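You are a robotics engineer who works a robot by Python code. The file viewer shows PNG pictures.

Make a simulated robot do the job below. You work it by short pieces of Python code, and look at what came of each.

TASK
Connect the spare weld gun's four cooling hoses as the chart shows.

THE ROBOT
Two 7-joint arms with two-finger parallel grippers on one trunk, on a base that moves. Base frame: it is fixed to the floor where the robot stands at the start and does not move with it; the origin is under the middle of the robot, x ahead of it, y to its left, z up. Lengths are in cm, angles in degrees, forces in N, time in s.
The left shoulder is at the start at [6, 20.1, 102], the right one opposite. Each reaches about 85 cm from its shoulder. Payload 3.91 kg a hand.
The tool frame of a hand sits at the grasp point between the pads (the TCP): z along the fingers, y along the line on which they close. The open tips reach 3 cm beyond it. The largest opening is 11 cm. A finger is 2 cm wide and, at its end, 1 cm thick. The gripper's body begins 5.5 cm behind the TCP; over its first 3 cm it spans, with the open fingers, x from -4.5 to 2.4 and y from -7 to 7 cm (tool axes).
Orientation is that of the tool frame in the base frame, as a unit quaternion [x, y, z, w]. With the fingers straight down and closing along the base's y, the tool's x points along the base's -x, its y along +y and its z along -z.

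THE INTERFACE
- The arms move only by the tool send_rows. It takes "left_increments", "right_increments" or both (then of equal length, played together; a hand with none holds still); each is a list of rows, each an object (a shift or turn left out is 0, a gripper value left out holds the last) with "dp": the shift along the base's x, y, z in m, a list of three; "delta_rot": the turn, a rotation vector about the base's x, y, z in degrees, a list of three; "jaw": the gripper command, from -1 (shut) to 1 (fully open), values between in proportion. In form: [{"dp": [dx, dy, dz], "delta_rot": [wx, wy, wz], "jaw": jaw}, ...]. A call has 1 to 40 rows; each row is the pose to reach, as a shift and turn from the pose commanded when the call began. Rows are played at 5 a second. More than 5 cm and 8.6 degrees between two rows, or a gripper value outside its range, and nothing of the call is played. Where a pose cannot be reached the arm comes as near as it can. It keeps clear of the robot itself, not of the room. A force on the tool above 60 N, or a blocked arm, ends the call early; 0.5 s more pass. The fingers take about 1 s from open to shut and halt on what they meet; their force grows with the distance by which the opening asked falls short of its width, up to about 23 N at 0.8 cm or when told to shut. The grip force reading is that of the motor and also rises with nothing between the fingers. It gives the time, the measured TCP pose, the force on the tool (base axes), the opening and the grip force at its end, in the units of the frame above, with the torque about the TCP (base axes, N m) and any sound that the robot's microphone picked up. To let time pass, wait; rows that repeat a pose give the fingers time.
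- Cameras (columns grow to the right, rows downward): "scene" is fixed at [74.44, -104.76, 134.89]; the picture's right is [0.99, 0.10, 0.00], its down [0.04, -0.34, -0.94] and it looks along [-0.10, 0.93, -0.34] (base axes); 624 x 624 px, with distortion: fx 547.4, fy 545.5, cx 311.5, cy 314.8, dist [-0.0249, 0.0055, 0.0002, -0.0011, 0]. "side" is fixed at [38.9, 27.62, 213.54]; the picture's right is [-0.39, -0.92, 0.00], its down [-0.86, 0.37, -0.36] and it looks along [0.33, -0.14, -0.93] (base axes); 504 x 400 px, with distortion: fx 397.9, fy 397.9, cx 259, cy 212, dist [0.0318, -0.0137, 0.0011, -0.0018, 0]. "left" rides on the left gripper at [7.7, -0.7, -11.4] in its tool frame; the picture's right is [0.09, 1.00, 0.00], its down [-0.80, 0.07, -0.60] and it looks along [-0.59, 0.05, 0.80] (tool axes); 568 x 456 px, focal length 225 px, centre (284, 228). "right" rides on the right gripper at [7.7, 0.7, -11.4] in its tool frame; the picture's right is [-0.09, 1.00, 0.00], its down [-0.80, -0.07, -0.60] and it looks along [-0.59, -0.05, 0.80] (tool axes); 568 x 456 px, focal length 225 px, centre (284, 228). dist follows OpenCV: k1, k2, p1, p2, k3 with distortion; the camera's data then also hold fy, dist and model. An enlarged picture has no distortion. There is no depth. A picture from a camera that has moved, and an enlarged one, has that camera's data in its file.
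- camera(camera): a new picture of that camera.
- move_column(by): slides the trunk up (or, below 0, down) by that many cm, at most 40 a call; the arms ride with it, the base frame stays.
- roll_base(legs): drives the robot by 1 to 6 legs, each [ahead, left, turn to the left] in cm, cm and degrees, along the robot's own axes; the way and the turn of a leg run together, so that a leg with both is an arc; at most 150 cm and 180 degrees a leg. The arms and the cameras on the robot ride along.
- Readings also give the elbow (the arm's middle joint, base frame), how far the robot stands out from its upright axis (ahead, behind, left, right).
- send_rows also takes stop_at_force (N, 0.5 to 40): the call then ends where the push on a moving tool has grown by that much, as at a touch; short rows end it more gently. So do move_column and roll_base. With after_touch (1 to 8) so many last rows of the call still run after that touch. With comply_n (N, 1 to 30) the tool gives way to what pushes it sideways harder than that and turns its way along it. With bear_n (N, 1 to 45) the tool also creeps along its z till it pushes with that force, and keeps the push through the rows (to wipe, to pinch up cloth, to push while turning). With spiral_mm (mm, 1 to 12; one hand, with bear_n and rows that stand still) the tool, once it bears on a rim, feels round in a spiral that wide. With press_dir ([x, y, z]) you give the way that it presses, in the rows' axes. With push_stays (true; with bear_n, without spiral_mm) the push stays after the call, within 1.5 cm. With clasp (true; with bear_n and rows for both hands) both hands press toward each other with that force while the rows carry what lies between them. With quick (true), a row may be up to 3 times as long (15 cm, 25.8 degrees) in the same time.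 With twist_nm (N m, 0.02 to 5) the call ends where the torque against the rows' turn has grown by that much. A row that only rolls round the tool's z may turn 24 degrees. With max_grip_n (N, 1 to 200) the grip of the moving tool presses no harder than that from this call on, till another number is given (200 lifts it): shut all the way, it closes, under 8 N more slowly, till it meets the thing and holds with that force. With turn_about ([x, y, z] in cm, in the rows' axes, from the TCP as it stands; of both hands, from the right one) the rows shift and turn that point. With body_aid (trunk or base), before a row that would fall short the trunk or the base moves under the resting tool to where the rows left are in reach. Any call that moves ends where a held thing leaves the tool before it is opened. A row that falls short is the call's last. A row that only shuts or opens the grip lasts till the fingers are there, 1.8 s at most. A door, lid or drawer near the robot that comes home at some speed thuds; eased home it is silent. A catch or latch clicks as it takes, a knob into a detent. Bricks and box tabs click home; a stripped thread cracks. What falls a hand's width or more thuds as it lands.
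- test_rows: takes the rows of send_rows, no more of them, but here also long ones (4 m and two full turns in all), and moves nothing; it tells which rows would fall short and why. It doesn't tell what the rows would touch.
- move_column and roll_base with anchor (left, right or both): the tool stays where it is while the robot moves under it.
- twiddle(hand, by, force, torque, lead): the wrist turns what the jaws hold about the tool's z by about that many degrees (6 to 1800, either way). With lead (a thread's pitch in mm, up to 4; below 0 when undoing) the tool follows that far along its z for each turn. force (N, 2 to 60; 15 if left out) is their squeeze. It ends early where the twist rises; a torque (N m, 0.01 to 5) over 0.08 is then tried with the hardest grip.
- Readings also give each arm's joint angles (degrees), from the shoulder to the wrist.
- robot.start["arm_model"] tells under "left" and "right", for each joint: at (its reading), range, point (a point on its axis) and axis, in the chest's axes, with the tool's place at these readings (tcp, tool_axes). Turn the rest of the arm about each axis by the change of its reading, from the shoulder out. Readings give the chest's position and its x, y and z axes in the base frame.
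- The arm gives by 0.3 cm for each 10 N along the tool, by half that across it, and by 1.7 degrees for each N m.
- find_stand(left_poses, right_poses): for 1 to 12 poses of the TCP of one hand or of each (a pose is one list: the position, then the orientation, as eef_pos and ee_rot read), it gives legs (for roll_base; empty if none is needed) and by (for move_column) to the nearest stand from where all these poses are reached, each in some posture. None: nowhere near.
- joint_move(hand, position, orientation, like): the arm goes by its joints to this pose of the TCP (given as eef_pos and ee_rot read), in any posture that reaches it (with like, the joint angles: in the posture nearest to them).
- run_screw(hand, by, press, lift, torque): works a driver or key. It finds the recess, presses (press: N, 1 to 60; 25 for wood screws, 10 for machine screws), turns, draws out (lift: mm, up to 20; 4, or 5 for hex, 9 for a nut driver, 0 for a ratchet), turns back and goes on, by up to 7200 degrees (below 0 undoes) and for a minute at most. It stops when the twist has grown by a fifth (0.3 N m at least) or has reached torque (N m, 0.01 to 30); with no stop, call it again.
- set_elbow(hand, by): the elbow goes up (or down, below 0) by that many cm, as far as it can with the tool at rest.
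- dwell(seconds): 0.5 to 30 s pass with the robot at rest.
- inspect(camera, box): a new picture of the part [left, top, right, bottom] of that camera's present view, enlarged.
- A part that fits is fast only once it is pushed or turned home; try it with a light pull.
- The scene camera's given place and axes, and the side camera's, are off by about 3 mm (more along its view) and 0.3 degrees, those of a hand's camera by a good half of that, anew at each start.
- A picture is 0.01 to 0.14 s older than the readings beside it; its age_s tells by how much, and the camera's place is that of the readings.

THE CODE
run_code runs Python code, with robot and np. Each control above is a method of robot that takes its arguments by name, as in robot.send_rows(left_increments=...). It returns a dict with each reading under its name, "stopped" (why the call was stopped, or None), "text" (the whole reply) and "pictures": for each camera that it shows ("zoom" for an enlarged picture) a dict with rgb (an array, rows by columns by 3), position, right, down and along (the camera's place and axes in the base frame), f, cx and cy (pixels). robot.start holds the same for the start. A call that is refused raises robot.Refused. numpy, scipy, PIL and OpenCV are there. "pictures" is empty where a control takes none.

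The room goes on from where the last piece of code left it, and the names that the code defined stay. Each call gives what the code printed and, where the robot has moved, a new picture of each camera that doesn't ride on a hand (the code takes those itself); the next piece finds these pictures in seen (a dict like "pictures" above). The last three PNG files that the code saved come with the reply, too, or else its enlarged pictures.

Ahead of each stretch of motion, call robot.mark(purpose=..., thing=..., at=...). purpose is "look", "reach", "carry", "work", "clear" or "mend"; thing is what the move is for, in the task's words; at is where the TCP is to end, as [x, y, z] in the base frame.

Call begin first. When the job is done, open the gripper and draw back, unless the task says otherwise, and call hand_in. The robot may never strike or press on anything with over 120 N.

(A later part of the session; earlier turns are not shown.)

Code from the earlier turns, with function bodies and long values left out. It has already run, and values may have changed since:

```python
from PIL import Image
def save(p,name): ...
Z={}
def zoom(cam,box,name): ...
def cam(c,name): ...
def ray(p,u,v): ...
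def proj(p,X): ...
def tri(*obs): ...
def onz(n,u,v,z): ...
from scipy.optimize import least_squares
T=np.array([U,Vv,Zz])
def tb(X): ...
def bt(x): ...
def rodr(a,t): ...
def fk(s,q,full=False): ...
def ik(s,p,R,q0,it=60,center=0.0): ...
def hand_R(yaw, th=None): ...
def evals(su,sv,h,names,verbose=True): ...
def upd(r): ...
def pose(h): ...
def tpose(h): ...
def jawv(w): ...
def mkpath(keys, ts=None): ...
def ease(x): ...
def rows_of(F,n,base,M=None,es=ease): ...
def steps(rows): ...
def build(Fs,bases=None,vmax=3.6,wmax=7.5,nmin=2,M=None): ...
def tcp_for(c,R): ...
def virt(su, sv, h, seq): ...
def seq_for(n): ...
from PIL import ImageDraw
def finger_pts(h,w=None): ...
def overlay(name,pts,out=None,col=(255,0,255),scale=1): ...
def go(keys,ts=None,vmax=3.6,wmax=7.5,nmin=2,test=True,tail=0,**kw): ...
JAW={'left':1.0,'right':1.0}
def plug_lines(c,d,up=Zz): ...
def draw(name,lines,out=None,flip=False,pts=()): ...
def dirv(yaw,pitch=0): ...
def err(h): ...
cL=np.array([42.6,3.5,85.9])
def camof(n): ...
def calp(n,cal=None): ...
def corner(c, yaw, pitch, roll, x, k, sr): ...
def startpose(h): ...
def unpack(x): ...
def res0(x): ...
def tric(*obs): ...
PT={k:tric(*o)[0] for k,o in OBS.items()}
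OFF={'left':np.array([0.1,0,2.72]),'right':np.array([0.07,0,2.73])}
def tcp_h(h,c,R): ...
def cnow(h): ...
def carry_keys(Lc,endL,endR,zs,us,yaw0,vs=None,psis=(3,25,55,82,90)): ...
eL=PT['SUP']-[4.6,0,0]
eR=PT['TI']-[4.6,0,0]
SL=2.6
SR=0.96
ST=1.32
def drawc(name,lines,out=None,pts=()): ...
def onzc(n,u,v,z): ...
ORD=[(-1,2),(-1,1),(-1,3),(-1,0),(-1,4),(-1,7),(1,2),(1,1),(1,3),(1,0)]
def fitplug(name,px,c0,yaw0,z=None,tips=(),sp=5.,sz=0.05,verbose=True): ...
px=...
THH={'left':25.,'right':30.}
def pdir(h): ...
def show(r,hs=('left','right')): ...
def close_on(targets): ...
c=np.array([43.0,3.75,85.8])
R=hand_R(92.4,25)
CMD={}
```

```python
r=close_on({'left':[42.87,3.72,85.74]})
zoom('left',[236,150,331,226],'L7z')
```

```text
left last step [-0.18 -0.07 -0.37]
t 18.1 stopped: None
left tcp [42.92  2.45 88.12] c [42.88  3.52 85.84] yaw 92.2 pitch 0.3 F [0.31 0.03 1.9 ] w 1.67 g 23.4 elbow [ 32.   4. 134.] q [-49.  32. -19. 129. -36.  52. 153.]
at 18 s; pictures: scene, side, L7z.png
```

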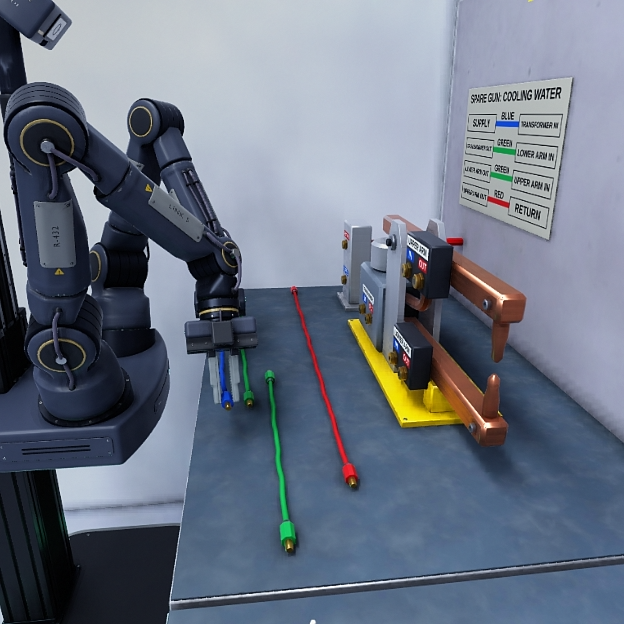

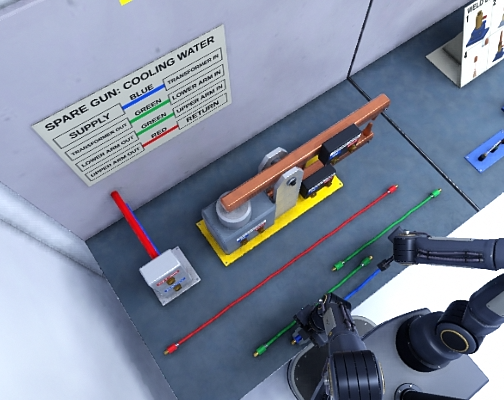

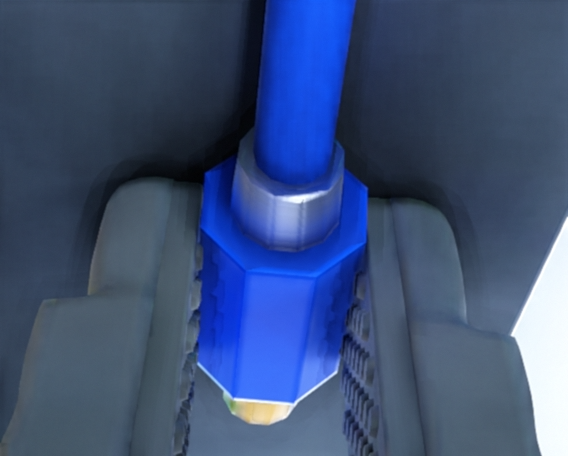

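```python
def carry_keys(Lc,endL,endR,zs,us,yaw0,vs=None,psis=(8,28,56,82,90),slack=1.6):
    c0L,c0R=cnow('left'),cnow('right');m0=(c0L+c0R)/2;m1=(endL+endR)/2;Lf=Lc-4.2
    K={'left':[],'right':[]};n=len(psis)
    vs=vs or (0.0,0.2,0.6,0.95,1)
    for i,ps in enumerate(psis):
        a=np.radians(ps);dd=Lf*np.sin(a)/a+4.2*np.cos(a)-slack
        dd+=(ps/90)**2*((endL[1]-endR[1])-(Lf*2/np.pi-slack))
        v=m0[1]+(m1[1]-m0[1])*vs[i];w=1-ps/90
        for h,sg,c0,e in(('left',1,c0L,endL),('right',-1,c0R,endR)):
            c=np.array([us[i]+w*(c0[0]-m0[0]),v+sg*dd/2,zs[i]]) if i<n-1 else e
            R=hand_R(yaw0[h]*w,THH[h]);K[h].append((tcp_h(h,c,R),R))
    return K
OFF['left']=np.array([-0.05,0,2.55])
K=carry_keys(45.9,eL,eR,zs=(94,98,98,94,0),us=(45.5,51,59,67,0),yaw0={'left':92.2,'right':-86.5})
robot.mark(purpose='carry',thing='blue hose',at=list(bt(K['left'][-1][0])))
r=go(K,ts=[0,0.18,0.37,0.62,0.87,1],vmax=3.0,wmax=6)
if r:
    zoom('left',[236,160,331,236],'L8z');zoom('right',[236,160,331,236],'R8z');zoom('scene',[300,240,404,344],'c8z')
```

```text
33 rows
t 25.8 stopped: None
left tcp [69.76 25.29 93.97] c [70.88 25.28 91.68] yaw 0.1 pitch -0.2 F [ 0.03 -0.31  0.  ] w 1.65 g 23.3 elbow [ 35.  21. 129.] q [ 10.  27. -10.  89.  -9.  34. -16.]
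right tcp [69.55  0.37 94.36] c [70.75  0.37 91.98] yaw -0.2 pitch -0.0 F [ 0.14  0.17 -0.1 ] w 1.67 g 22.7 elbow [ 46. -26. 123.] q [-27.  60.  24.  73. -69.  59.  76.]
at 26 s; pictures: scene, side, L8z.png, R8z.png, c8z.png
```

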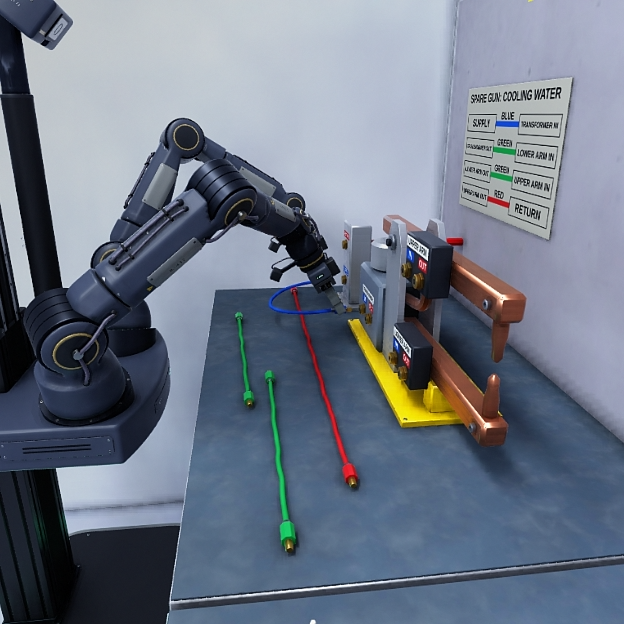

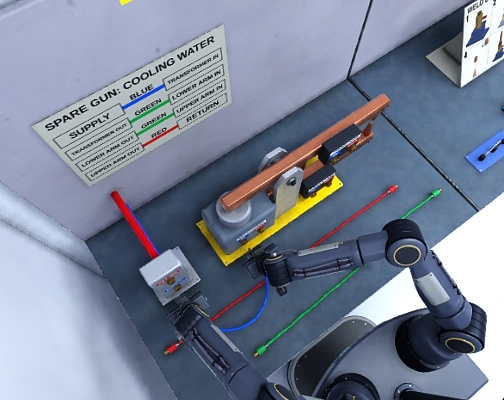

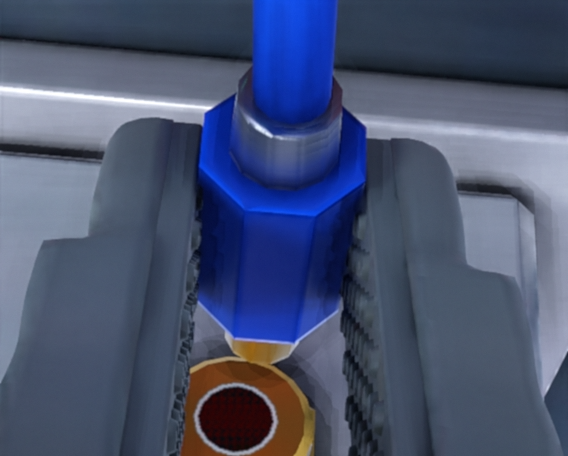

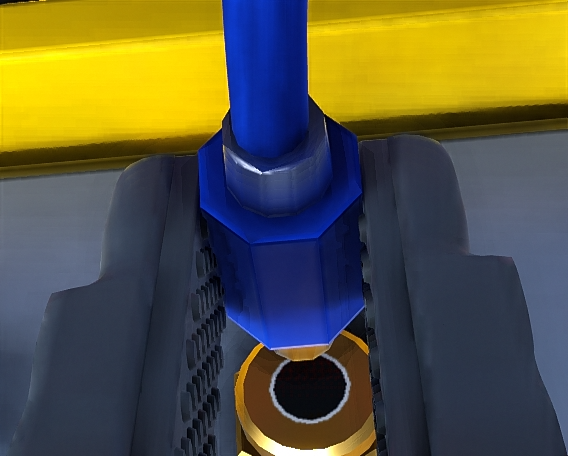

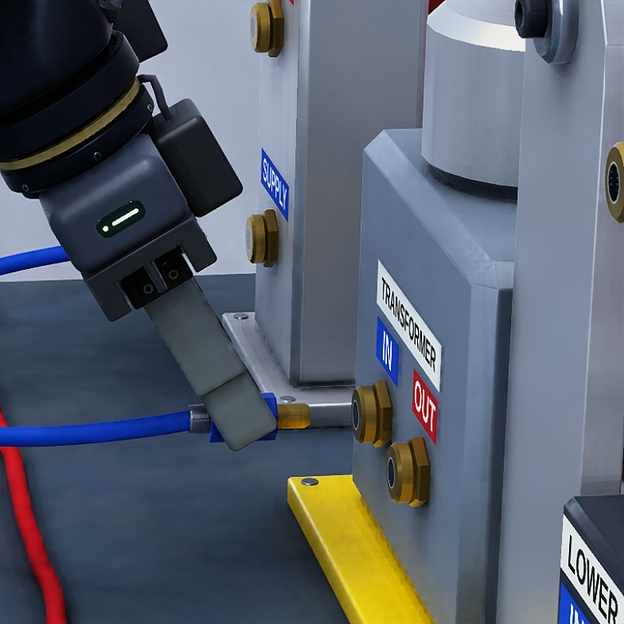

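```python
def onu(n,u,v,uu):
    o,d=ray(calp(n),u,v);o=T@o;d=T@d;return o+d*(uu-o[0])/d[0]
def align(h,name,px,portpx,port,tips=(),extra=()):
    x=fitplug(name,px,cnow(h),0,tips=tips)
    tip=x[:3]+(SL/2+ST)*dirv(x[3],x[4]);q=onu(name,*portpx,PT[port][0])
    print(h,'tip',tip,'port by hand cam',q,'port fixed',PT[port],'diff',q-tip)
    if extra: print('  tri',tric((name,*portpx),*extra))
    p,R=tpose(h);print('  plug in tool',R.T@(x[:3]-p))
    return x,tip,q
pxL=[(246,211),(317,217),(199,167),(365,179),(205,113),(367,126),(233,339),(296,343),(198,301),(341,310)]
pxR=[(250,245),(318,238),(200,206),(363,194),(198,150),(357,135),(272,350),(330,345),(227,315),(365,306)]
aL=align('left','L8z',pxL,(236,418),'SUP',extra=[('c8z',249,238.5)])
aR=align('right','R8z',pxR,(310,385),'TI',tips=[('c8z',310,416)],extra=[('c8z',355.5,414.5)])
aR2=align('right','R8z',pxR,(310,385),'TI')
```

```text
L8z c [70.83 25.25 91.72] yaw,pitch,roll [ 0.92 -0.5   0.18] rms 0.48
left tip [73.45 25.29 91.7 ] port by hand cam [75.46 25.05 91.9 ] port fixed [75.46 25.29 91.94] diff [ 2.01 -0.24  0.2 ]
  tri (array([75.41, 25.05, 91.97]), [0.04, 0.04])
  plug in tool [-0.02 -0.03  2.49]
R8z c [70.89  0.44 92.03] yaw,pitch,roll [-0.3   0.46 -0.49] rms 0.74
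right tip [73.51  0.43 92.05] port by hand cam [75.44  0.43 91.99] port fixed [75.44  0.57 91.92] diff [ 1.93 -0.   -0.06]
  tri (array([75.4 ,  0.43, 91.99]), [0.02, 0.02])
  plug in tool [0.01 0.07 2.68]
R8z c [70.61  0.46 92.19] yaw,pitch,roll [-0.26 -0.1  -0.42] rms 0.46
right tip [73.23  0.45 92.19] port by hand cam [75.44  0.43 91.99] port fixed [75.44  0.57 91.92] diff [ 2.21 -0.02 -0.2 ]
  plug in tool [0.17 0.09 2.41]
at 26 s; pictures: none, as the robot has not moved
```

```python
def push_rows(diff,over=0.6,step=0.25,rot=None):
    # diff: port mouth minus plug tip, bench frame
    g=diff[0];lat=np.array([0,diff[1],diff[2]])
    us=list(np.linspace(0,g-0.3,4)[1:])+list(np.arange(g-0.3+step,g+ST+over+1e-6,step))
    rows=[]
    for i,u in enumerate(us):
        f=min(1,(i+1)/2);row={'dp':list(bt(lat*f+[u,0,0])/100)}
        if rot is not None: row['delta_rot']=list(bt(np.array(rot)*f))
        rows.append(row)
    return rows
dL=np.array([1.98,-0.24,0.2])
robot.mark(purpose='work',thing='blue hose into SUPPLY',at=list(bt(tpose('left')[0]+dL+[ST,0,0])))
r=show(robot.send_rows(left_increments=push_rows(dL,rot=[0,0,-0.6]),stop_at_force=16),('left',));CMD['left']=None
print(r['left_wrist_torque'])
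zoom('left',[236,160,331,236],'L9z');zoom('scene',[300,240,404,344],'c9z')
```

```text
t 28.9 stopped: stopped in row 11 (left hand): the force on the tool changed by as much as was asked; the commanded pose now lies on the row's line, as far along as the tool got
left tcp [72.86 25.21 94.5 ] c [73.94 25.19 92.19] yaw -0.5 pitch -1.0 F [-3.62  0.31  0.6 ] w 1.65 g 23.1 elbow [ 37.  20. 128.] q [  9.  32. -10.  82.  -9.  38. -15.]
  > stopped in row 11 (left hand): the force on the tool changed by as much as was asked; the commanded pose now lies on the row's line, as far along as the tool got
[-0.02, 0.05, 0.03]
at 29 s; pictures: scene, side, L9z.png, c9z.png
```

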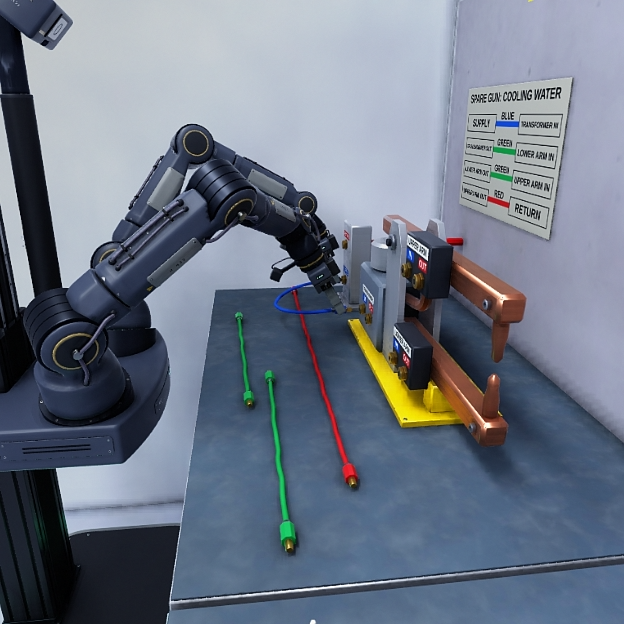

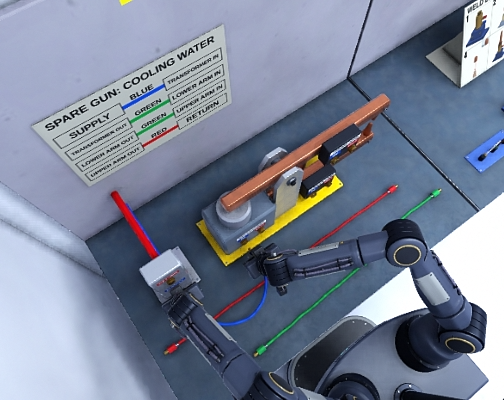

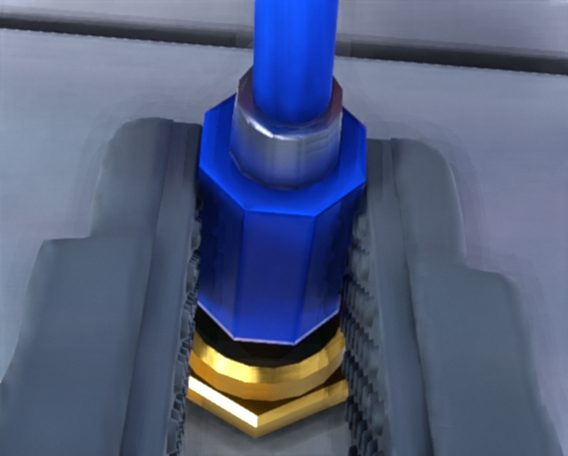

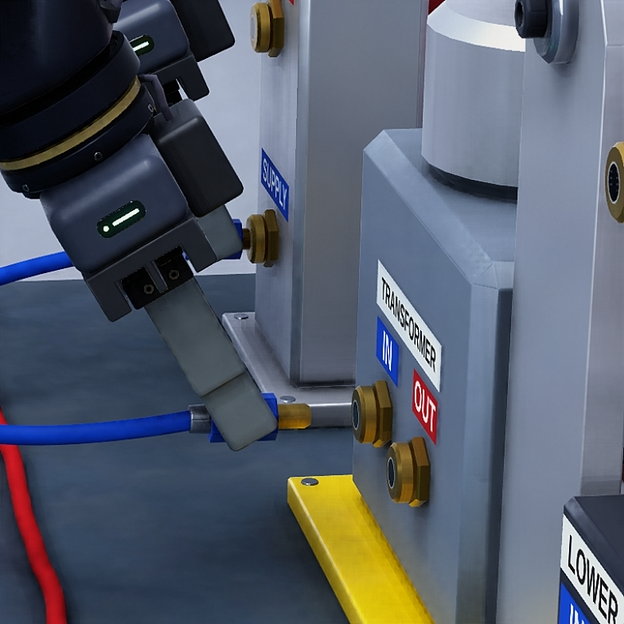

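```python
rows=[{'dp':list(bt([u,0,0])/100)} for u in np.arange(0.15,1.21,0.15)]
r=show(robot.send_rows(left_increments=rows,stop_at_force=26),('left',))
print(r['left_wrist_torque'])
zoom('left',[236,160,331,236],'L10z');zoom('scene',[300,240,404,344],'c10z')
```

```text
t 30.7 stopped: None
left tcp [73.12 25.05 94.24] c [74.18 25.02 91.92] yaw -0.4 pitch -1.6 F [-21.81  -2.11   2.2 ] w 1.64 g 23.4 elbow [ 38.  20. 128.] q [  9.  33. -10.  80.  -8.  40. -15.]
  > heard: snap
[-0.11, 0.29, 0.05]
at 31 s; pictures: scene, side, L10z.png, c10z.png
```

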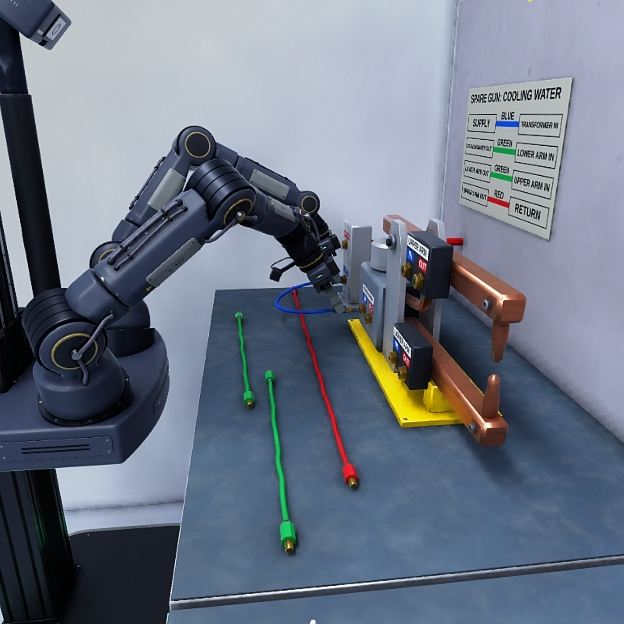

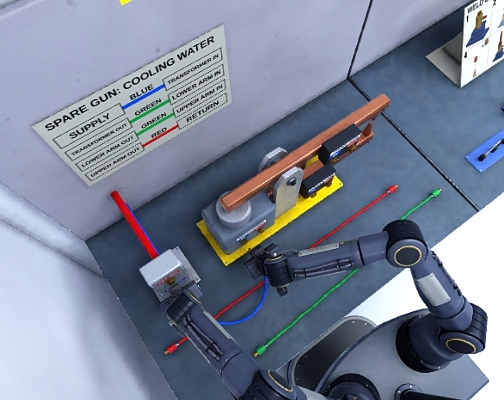

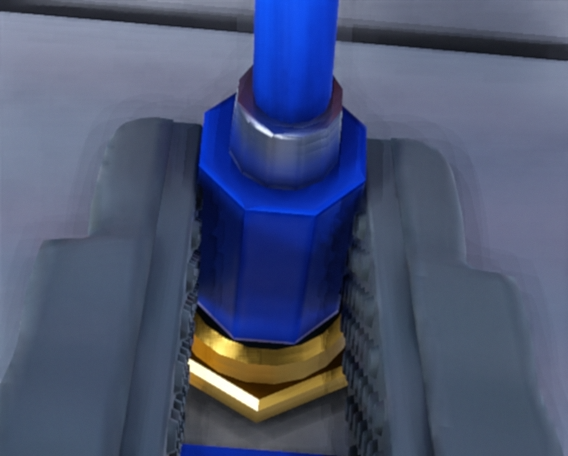

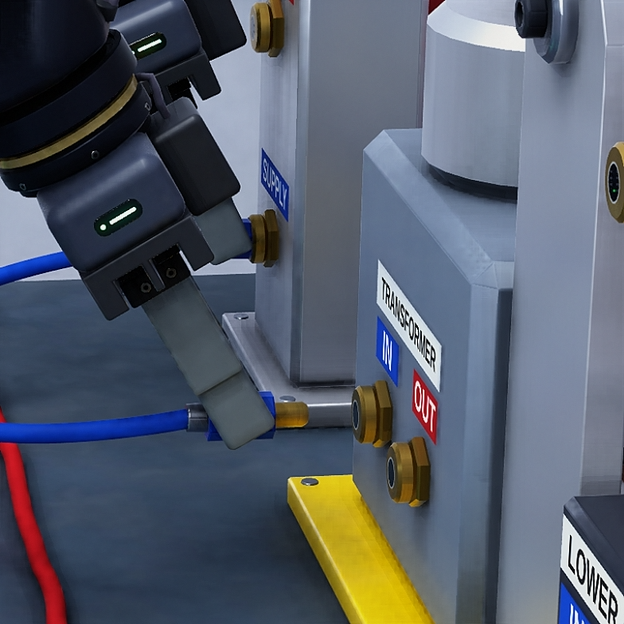

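```python
rows=[{'dp':list(bt([-u,0,0])/100)} for u in (0.5,1.0,1.3,1.5)]
r=show(robot.send_rows(left_increments=rows),('left',))
zoom('left',[236,160,331,236],'L11z')
```

```text
t 31.7 stopped: None
left tcp [73.06 25.09 94.28] c [74.19 25.08 91.99] yaw -0.4 pitch 0.2 F [12.25  2.44 -3.7 ] w 1.63 g 23.2 elbow [ 37.  20. 128.] q [  9.  32. -10.  82.  -8.  36. -15.]
at 32 s; pictures: scene, side, L11z.png
```

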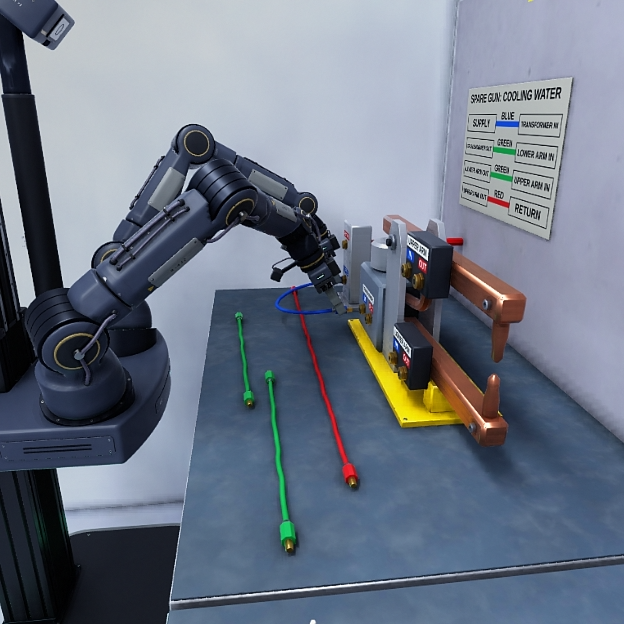

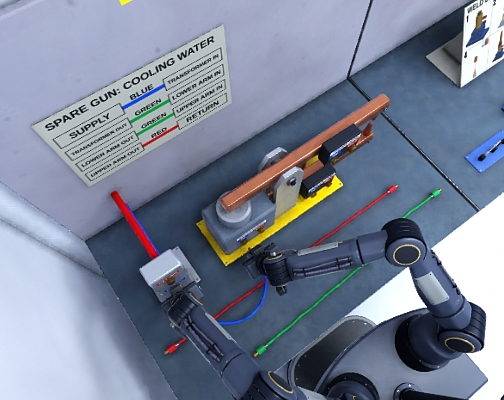

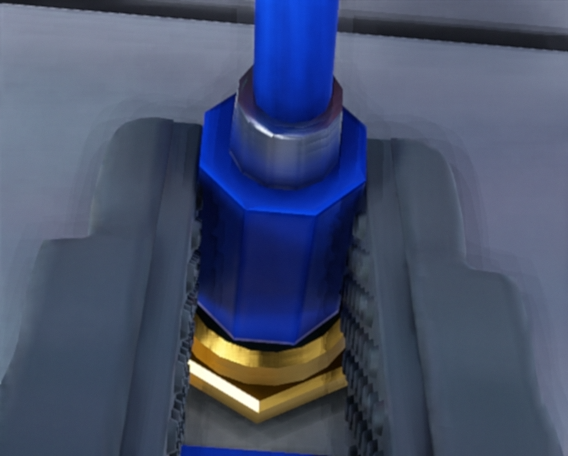

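```python
dR=np.array([1.93,0.0,-0.06])
rr=push_rows(dR,over=1.15,step=0.3)
ll=[{'dp':list(bt([0.3,0,0])/100)},{'dp':list(bt([0.5,0,0])/100)}]+[{'dp':list(bt([0.5,0,0])/100),'jaw':jawv(3.6)} for _ in range(len(rr)-2)]
JAW['left']=jawv(3.6)
robot.mark(purpose='work',thing='blue hose into TRANSFORMER IN',at=list(bt(tpose('right')[0]+dR+[ST,0,0])))
r=show(robot.send_rows(left_increments=ll,right_increments=rr,stop_at_force=28));CMD={}
zoom('right',[236,160,331,236],'R12z');zoom('scene',[300,240,404,344],'c12z')
```

```text
t 35.2 stopped: None
left tcp [73.04 25.06 94.38] c [74.16 25.04 92.09] yaw -0.3 pitch -0.2 F [-0.31 -0.03  0.3 ] w 3.56 g 0.0 elbow [ 37.  20. 128.] q [  9.  33. -10.  81.  -8.  37. -15.]
right tcp [72.86  0.54 94.31] c [74.01  0.52 91.91] yaw -0.1 pitch -1.1 F [-24.96  -6.93   1.9 ] w 1.67 g 23.1 elbow [ 47. -25. 121.] q [-26.  64.  25.  63. -66.  61.  68.]
  > heard: snap
at 35 s; pictures: scene, side, R12z.png, c12z.png
```

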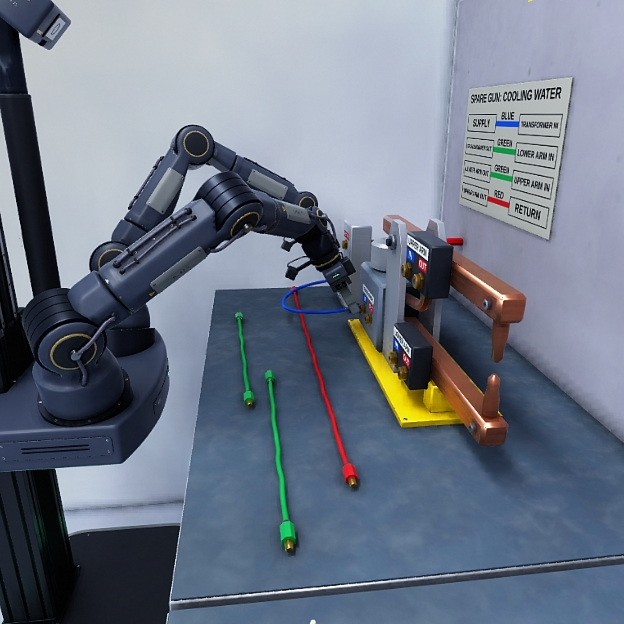

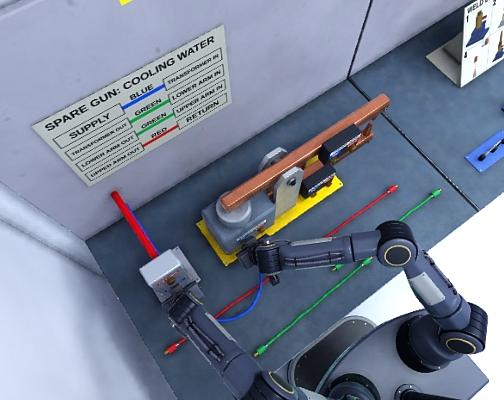

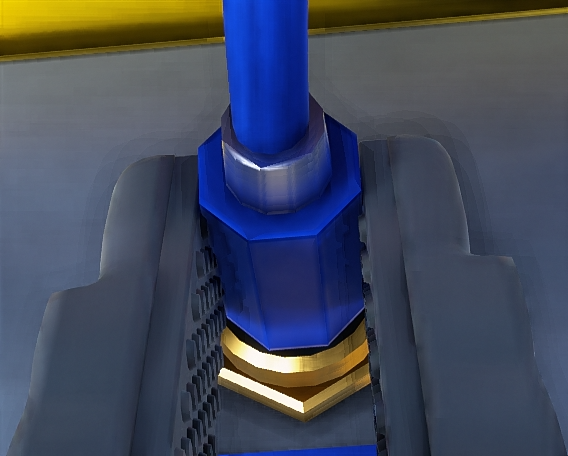

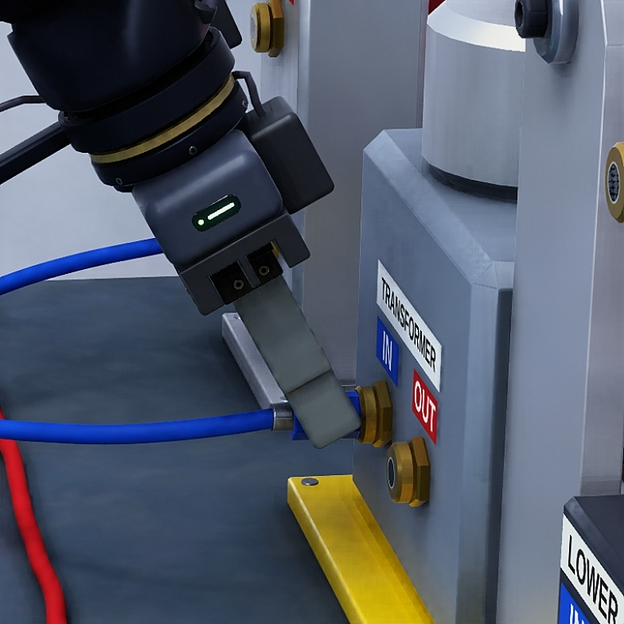

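```python
def pull(h,tot=1.4):
    rows=[{'dp':list(bt([-u*tot,0,0])/100)} for u in (0.35,0.7,0.9,1.0)]
    CMD[h]=None
    return show(robot.send_rows(**{h+'_increments':rows}),(h,))
r=pull('right',1.4)
zoom('right',[236,160,331,236],'R13z')
```

```text
t 36.1 stopped: None
right tcp [72.88  0.48 94.26] c [74.09  0.49 91.88] yaw -0.0 pitch 0.1 F [ 7.3   1.42 -1.  ] w 1.66 g 23.2 elbow [ 46. -25. 121.] q [-26.  63.  24.  66. -68.  59.  70.]
at 36 s; pictures: scene, side, R13z.png
```

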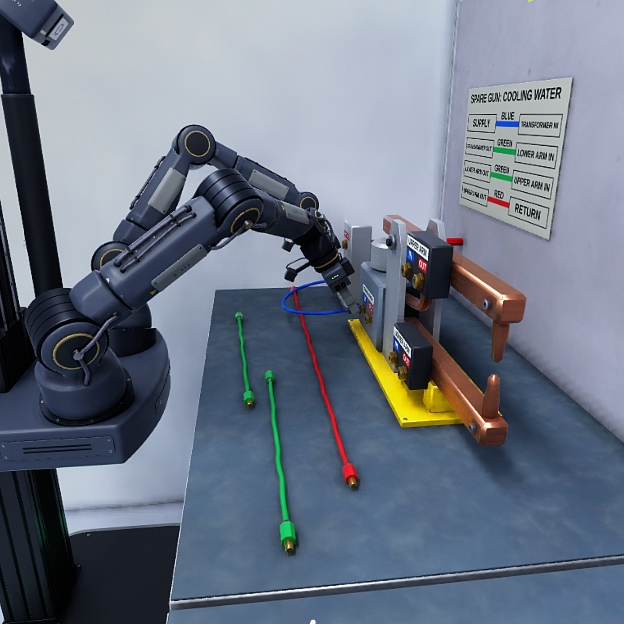

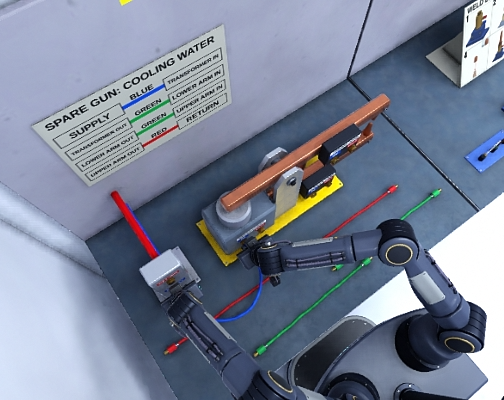

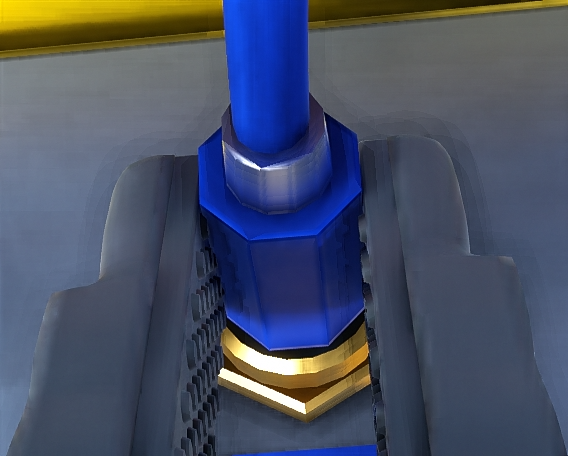

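```python
PC={'g1':(tric(('s_pb',127,238),('c_p1',265,100))[0],tric(('s_pa',231,206),('c_p2',324,107))[0]),
'g2':(tric(('s_pa',77.5,227.5),('c_p1',448.5,463))[0],tric(('s_pc',391,199),('plug0',298,276))[0]),
'red':(tric(('s_pd',223,198.5),('c_p4',324,241))[0],tric(('s_pc',133,174.5),('c_p3',299,293))[0])}
print(PC, tric(('s_pb',358,168),('c_p1',159,204)),tric(('s_pa',447.5,128),('c_p2',182.5,357)))
def release(h,fwd=0.3):
    v=list(bt([fwd,0,0])/100);JAW[h]=jawv(3.6);CMD[h]=None
    return show(robot.send_rows(**{h+'_increments':[{'dp':v},{'dp':v,'jaw':JAW[h]}]}),(h,))
robot.mark(purpose='clear',thing='blue hose',at=list(bt(tpose('right')[0]+[-2,0,5])))
r=release('right')
THH={'left':25.,'right':25.};OFF={h:np.array([0,0,2.52]) for h in THH}
cL=np.r_[PC['g1'][0][:2],85.8];cR=np.r_[PC['g1'][1][:2],85.8]
def kp(h,c,yaw,w=None):
    R=hand_R(yaw,THH[h]);return (tcp_h(h,c,R),R,None if w is None else jawv(w))
def upk(h,dd,w=None):
    p,R=CMD.get(h) or tpose(h);return (p+np.array(dd,float),R,None if w is None else jawv(w))
K={'left':[upk('left',[-2.5,0,4.5]),kp('left',[58,19,99],45,4),kp('left',cL+[0.3,-0.5,5],90,4),kp('left',cL+[0,0,0.4],92.7,4)],
   'right':[upk('right',[-2.5,0,4.5]),kp('right',[60,-16,99],-45,4),kp('right',cR+[0.3,0.5,5],-85,4),kp('right',cR+[0,0,0.4],-87.4,4)]}
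robot.mark(purpose='reach',thing='green hose',at=list(bt(K['left'][-1][0])))
r=go(K,ts=[0,0.16,0.48,0.82,1],vmax=3.6,wmax=7.5)
if r: zoom('left',[236,150,331,226],'L14z');zoom('right',[236,150,331,226],'R14z')
```

```text
{'g1': (array([46.94, 15.02, 85.85]), array([ 48.8 , -28.95,  85.88])), 'g2': (array([ 53.07, -20.86,  85.87]), array([ 53.06, -64.79,  85.82])), 'red': (array([63.2 , 36.48, 85.79]), array([ 63.07, -53.61,  85.84]))} (array([42.75,  3.47, 85.83]), [0.02, 0.02]) (array([ 44.81, -42.48,  85.9 ]), [0.0, 0.0])
t 37.0 stopped: None
right tcp [72.71  0.44 94.14] c [73.91  0.45 91.76] yaw 0.1 pitch 0.1 F [-0.5   0.52 -0.6 ] w 3.57 g 0.0 elbow [ 46. -25. 121.] q [-26.  63.  24.  66. -68.  59.  70.]
33 rows
t 44.7 stopped: None
left tcp [46.62 14.1  88.68] c [46.57 15.16 86.4 ] yaw 92.4 pitch 0.0 F [-0.08  0.12 -0.5 ] w 4.04 g 0.0 elbow [ 31.  11. 134.] q [-33.  24. -28. 129. -48.  48. 138.]
right tcp [ 48.69 -27.93  88.65] c [ 48.71 -29.    86.37] yaw -87.6 pitch 0.1 F [-0.05  0.22  0.3 ] w 3.97 g 0.1 elbow [ 37. -36. 131.] q [-19.  33.   8. 121. -51.  63. 154.]
at 45 s; pictures: scene, side, L14z.png, R14z.png
```

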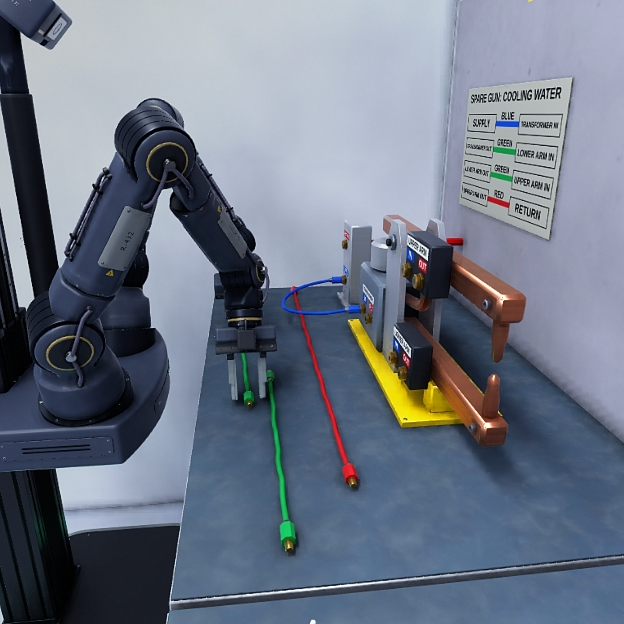

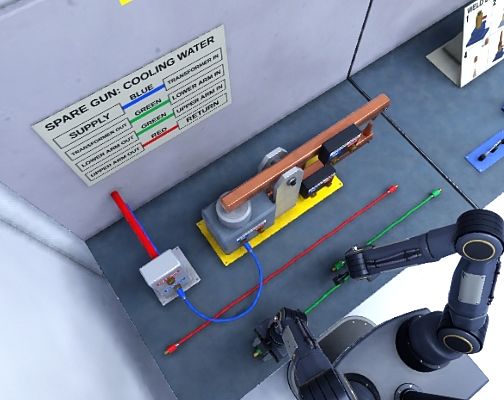

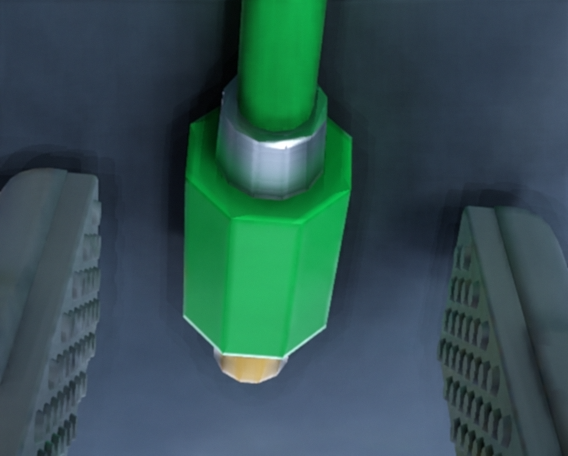

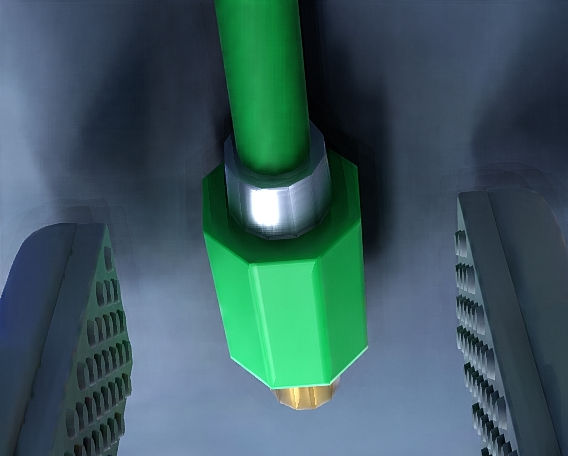

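```python
pxL=[(232,219),(302,225),(186,176),(350,188),(191,124),(352,137),(221,353),(284,358),(183,316),(327,325)]
pxR=[(251,265),(317,259),(205,228),(362,216),(203,179),(358,166),(271,388),(330,384),(231,357),(368,347)]
def grasp_target(h,name,px,yaw):
    c=cnow(h);zc=(CMD[h][0]+CMD[h][1]@OFF[h])[2]; dz=0.6*(c[2]-zc)   # part of the reading's error
    x=fitplug(name,px,c,yaw,z=85.8+dz,sp=1,sz=0.08)
    print(h,'plug - c',x[:3]-c)
    return x[:3]
tL=grasp_target('left','L14z',pxL,92.7);tR=grasp_target('right','R14z',pxR,-87.4)
```

```text
L14z c [46.9  14.96 85.84] yaw,pitch,roll [92.89 -0.31  0.29] rms 0.44
left plug - c [ 0.33 -0.2  -0.56]
R14z c [ 48.78 -29.03  85.89] yaw,pitch,roll [-87.66   0.11  -0.38] rms 0.35
right plug - c [ 0.07 -0.03 -0.48]
at 45 s; pictures: none, as the robot has not moved
```

```python
r=close_on({'left':cnow('left')+[0.25,-0.1,-0.52],'right':cnow('right')+[0.05,-0.03,-0.48]})
zoom('left',[236,150,331,226],'L15z');zoom('right',[236,150,331,226],'R15z')
```

```text
left last step [ 0.25 -0.1  -0.52]
right last step [ 0.05 -0.03 -0.48]
t 46.0 stopped: None
left tcp [47.08 13.8  88.11] c [47.04 14.87 85.83] yaw 92.2 pitch 0.1 F [ 1.28 -0.7   2.  ] w 1.65 g 23.0 elbow [ 32.  11. 133.] q [-33.  26. -28. 129. -48.  47. 138.]
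right tcp [ 48.8  -27.91  88.17] c [ 48.84 -28.98  85.89] yaw -87.6 pitch -0.1 F [-0.27 -1.17  2.3 ] w 1.64 g 22.7 elbow [ 37. -36. 131.] q [-19.  34.   8. 121. -52.  62. 155.]
at 46 s; pictures: scene, side, L15z.png, R15z.png
```

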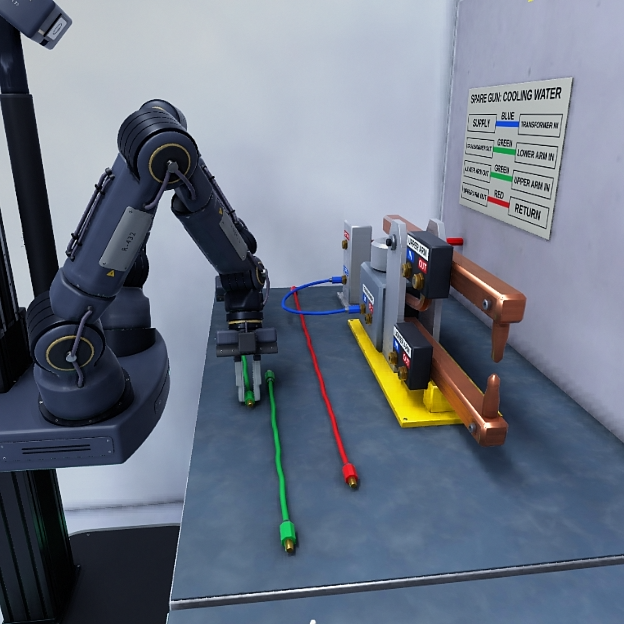

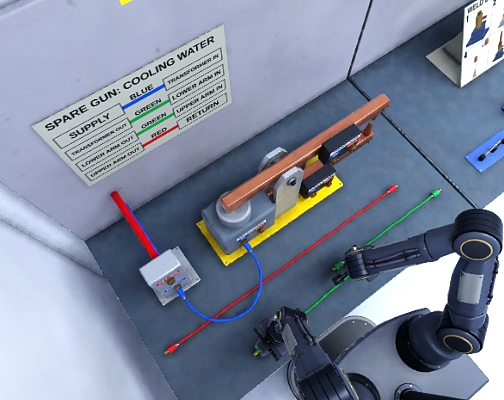

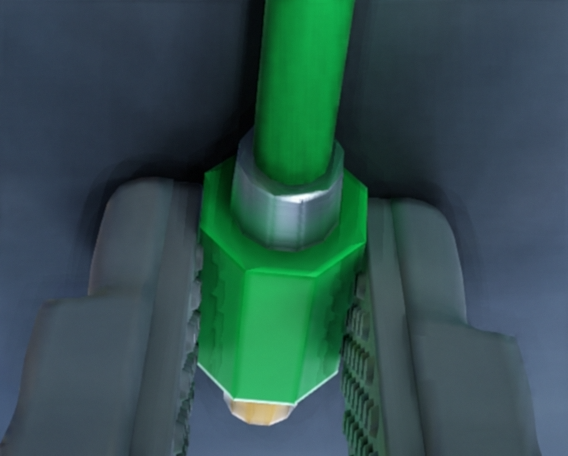

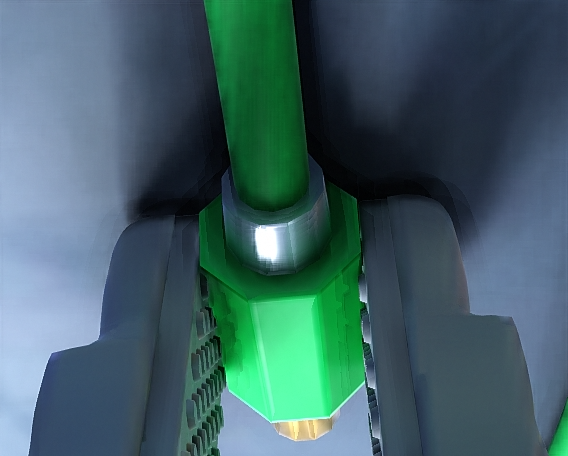

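```python
eL=PT['TO']+[-4.6,-0.11,0];eR=PT['LI']+[-4.6,-0.05,0]
K=carry_keys(44.0,eL,eR,zs=(92,97,97.5,94,0),us=(49,53,60,67,0),yaw0={'left':92.4,'right':-87.6})
robot.mark(purpose='carry',thing='green hose',at=list(bt(K['left'][-1][0])))
r=go(K,ts=[0,0.18,0.37,0.62,0.87,1],vmax=3.0,wmax=6.5)
if r:
    zoom('left',[236,165,331,241],'L16z');zoom('right',[236,165,331,241],'R16z');zoom('scene',[325,285,429,389],'c16z')
```

```text
24 rows
t 51.3 stopped: None
left tcp [69.92 -6.   94.28] c [70.98 -5.99 91.99] yaw 0.3 pitch -0.1 F [ 0.39  0.83 -0.2 ] w 1.64 g 22.9 elbow [ 39.   9. 129.] q [-24.  40.  -3.  92. -42.  39.  49.]
right tcp [ 69.77 -27.55  94.31] c [ 70.83 -27.54  92.03] yaw 0.0 pitch 0.0 F [-0.61  0.04 -0.3 ] w 1.64 g 22.9 elbow [ 38. -43. 128.] q [  3.  34.  20.  98. -56.  42.  48.]
at 51 s; pictures: scene, side, L16z.png, R16z.png, c16z.png
```

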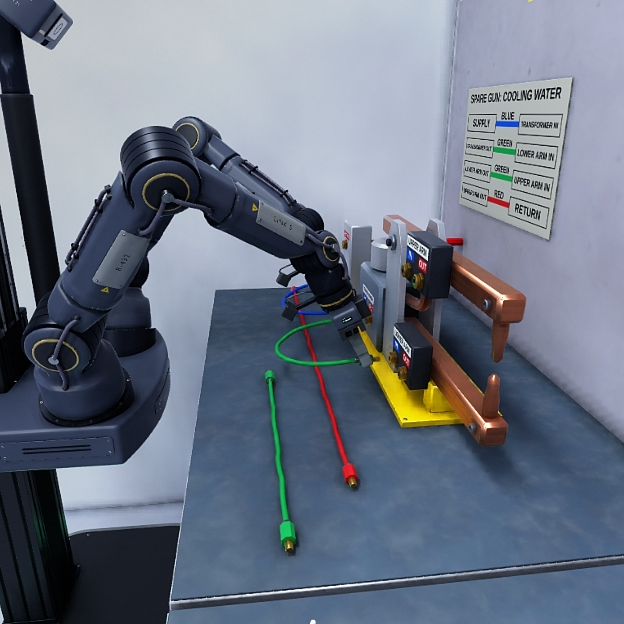

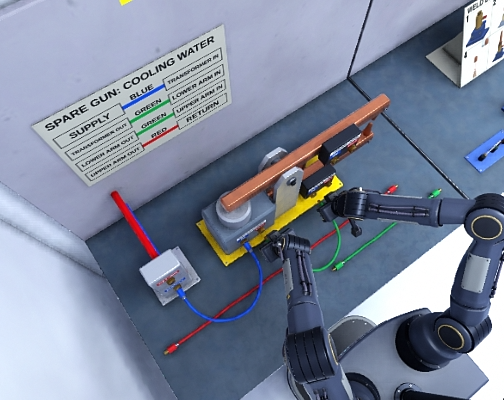

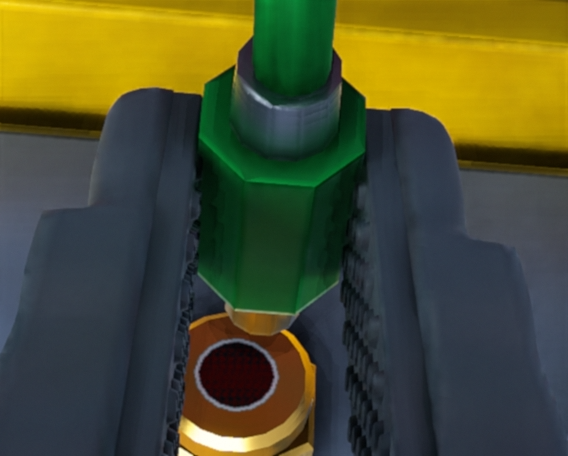

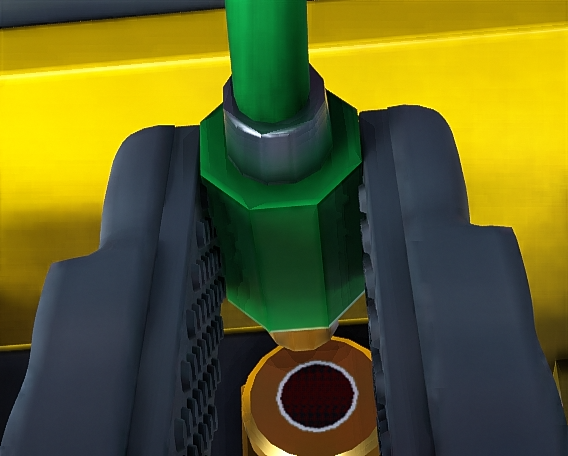

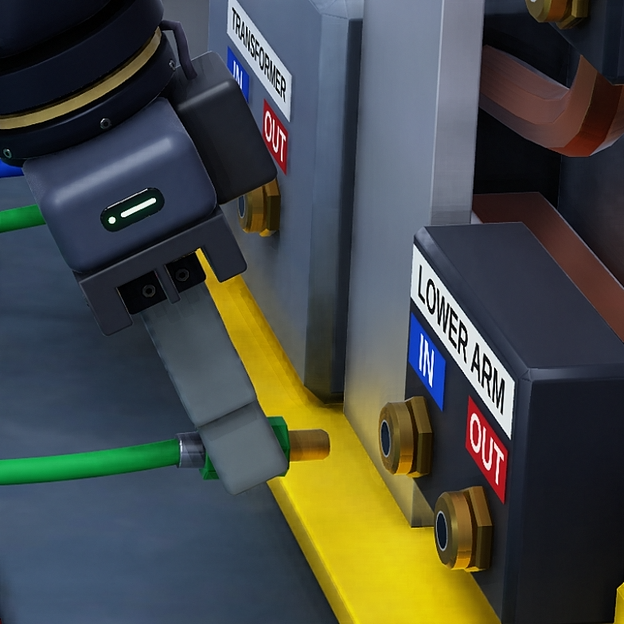

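```python
pxL=[(246,181),(317,187),(199,137),(365,149),(205,84),(367,96),(233,309),(296,313),(198,271),(341,280)]
pxR=[(251,209),(318,204),(201,173),(363,161),(200,124),(358,111),(271,332),(331,327),(227,298),(366,289)]
aL=align('left','L16z',pxL,(237.5,374.5),'TO')
aR=align('right','R16z',pxR,(317.5,396),'LI',tips=[('c16z',328,443.5)],extra=[('c16z',386,438)])
```

```text
L16z c [70.99 -6.22 91.94] yaw,pitch,roll [ 1.18 -0.32  0.73] rms 0.49
left tip [73.61 -6.16 91.92] port by hand cam [75.44 -6.39 92.  ] port fixed [75.44 -6.09 91.94] diff [ 1.83 -0.23  0.08]
  plug in tool [ 0.02 -0.23  2.57]
R16z c [ 70.87 -27.53  91.83] yaw,pitch,roll [-0.56  0.97 -0.53] rms 0.72
right tip [ 73.49 -27.56  91.87] port by hand cam [ 75.39 -27.47  92.01] port fixed [ 75.39 -27.53  91.95] diff [1.91 0.09 0.14]
  tri (array([ 75.45, -27.48,  91.96]), [0.02, 0.02])
  plug in tool [0.05 0.01 2.72]
at 51 s; pictures: none, as the robot has not moved
```

```python
def plug_in(h,diff,what,other=None,rot=None,ofwd=0.3):
    rr=push_rows(np.array(diff,float),over=1.15,step=0.3,rot=rot)
    d={h+'_increments':rr}
    if other:
        v=list(bt([ofwd,0,0])/100);JAW[other]=jawv(3.6);CMD[other]=None
        d[other+'_increments']=[{'dp':v}]+[{'dp':v,'jaw':JAW[other]} for _ in range(len(rr)-1)]
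    robot.mark(purpose='work',thing=what,at=list(bt(tpose(h)[0]+np.array(diff)+[ST,0,0])))
    r=show(robot.send_rows(**d,stop_at_force=29),(h,other) if other else (h,));CMD[h]=None
    if 'snap' in r['text'] and not r['stopped']:
        F=-(T@np.array(r[h+'_contact_force']))[0]
        r=pull(h,(F+8)/23)
    return r
r=plug_in('left',[1.85,-0.22,0.05],'green hose into TRANSFORMER OUT',rot=[0,0,-0.7])
zoom('left',[236,160,331,236],'L17z')
```

```text
t 54.0 stopped: None
left tcp [73.08 -6.09 94.44] c [74.1  -6.06 92.14] yaw -0.1 pitch -1.1 F [-21.32   4.54   4.3 ] w 1.65 g 23.3 elbow [ 41.   8. 128.] q [-22.  44.  -1.  83. -39.  43.  43.]
  > heard: snap
t 54.9 stopped: None
left tcp [73.01 -6.19 94.24] c [74.09 -6.18 91.96] yaw 0.1 pitch 0.4 F [5.79 2.48 3.2 ] w 1.66 g 22.9 elbow [ 41.   8. 128.] q [-23.  43.  -2.  85. -40.  41.  45.]
at 55 s; pictures: scene, side, L17z.png
```

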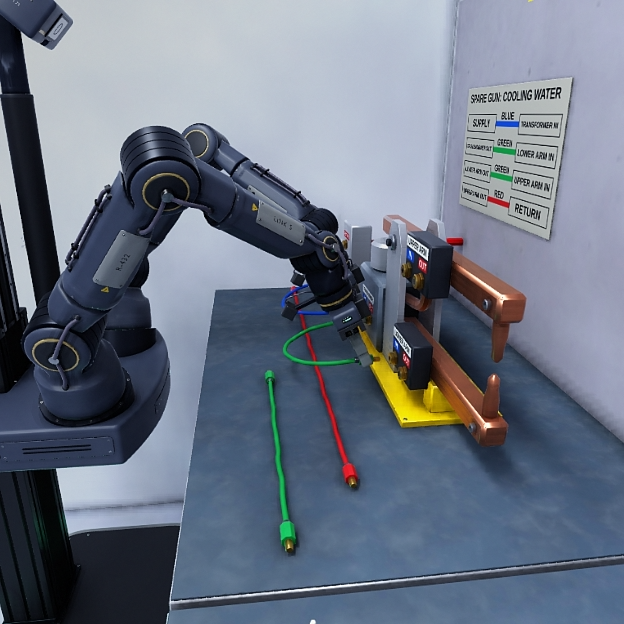

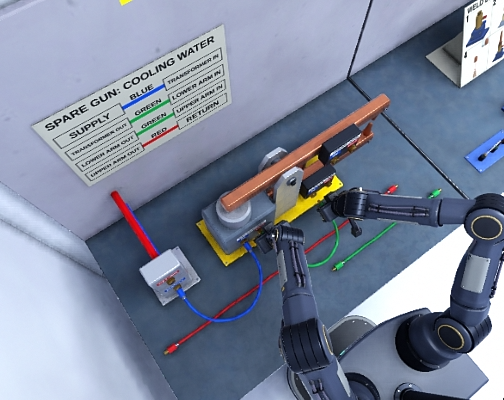

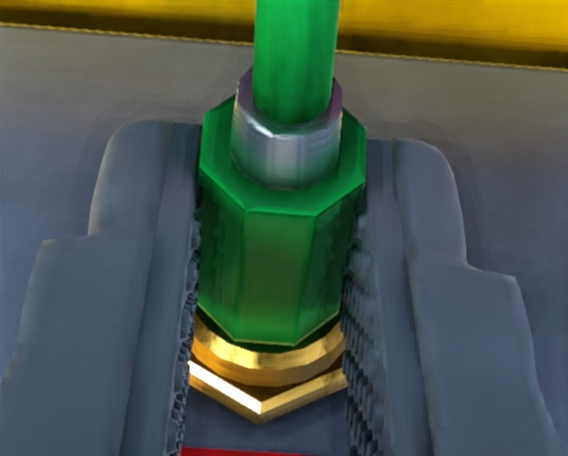

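```python
r=plug_in('right',[1.95,0.08,0.08],'green hose into LOWER ARM IN',other='left',rot=[0,0,0.3])
zoom('right',[236,160,331,236],'R18z');zoom('scene',[325,285,429,389],'c18z')
```

```text
t 58.4 stopped: None
right tcp [ 73.01 -27.58  94.31] c [ 74.01 -27.58  92.  ] yaw 0.3 pitch -1.6 F [-26.76  -0.88   4.4 ] w 1.62 g 22.9 elbow [ 41. -42. 126.] q [  3.  39.  20.  87. -53.  46.  41.]
left tcp [73.02 -6.3  94.17] c [74.09 -6.29 91.89] yaw -0.5 pitch 0.0 F [ 0.29 -0.07  0.1 ] w 3.56 g 0.0 elbow [ 41.   8. 128.] q [-22.  44.  -2.  84. -40.  41.  44.]
  > heard: snap
t 59.3 stopped: None
right tcp [ 72.94 -27.63  94.2 ] c [ 74.01 -27.63  91.92] yaw 0.4 pitch 0.2 F [ 9.21 -1.89 -1.5 ] w 1.62 g 23.3 elbow [ 41. -43. 126.] q [  4.  38.  21.  90. -56.  44.  44.]
at 59 s; pictures: scene, side, R18z.png, c18z.png
```

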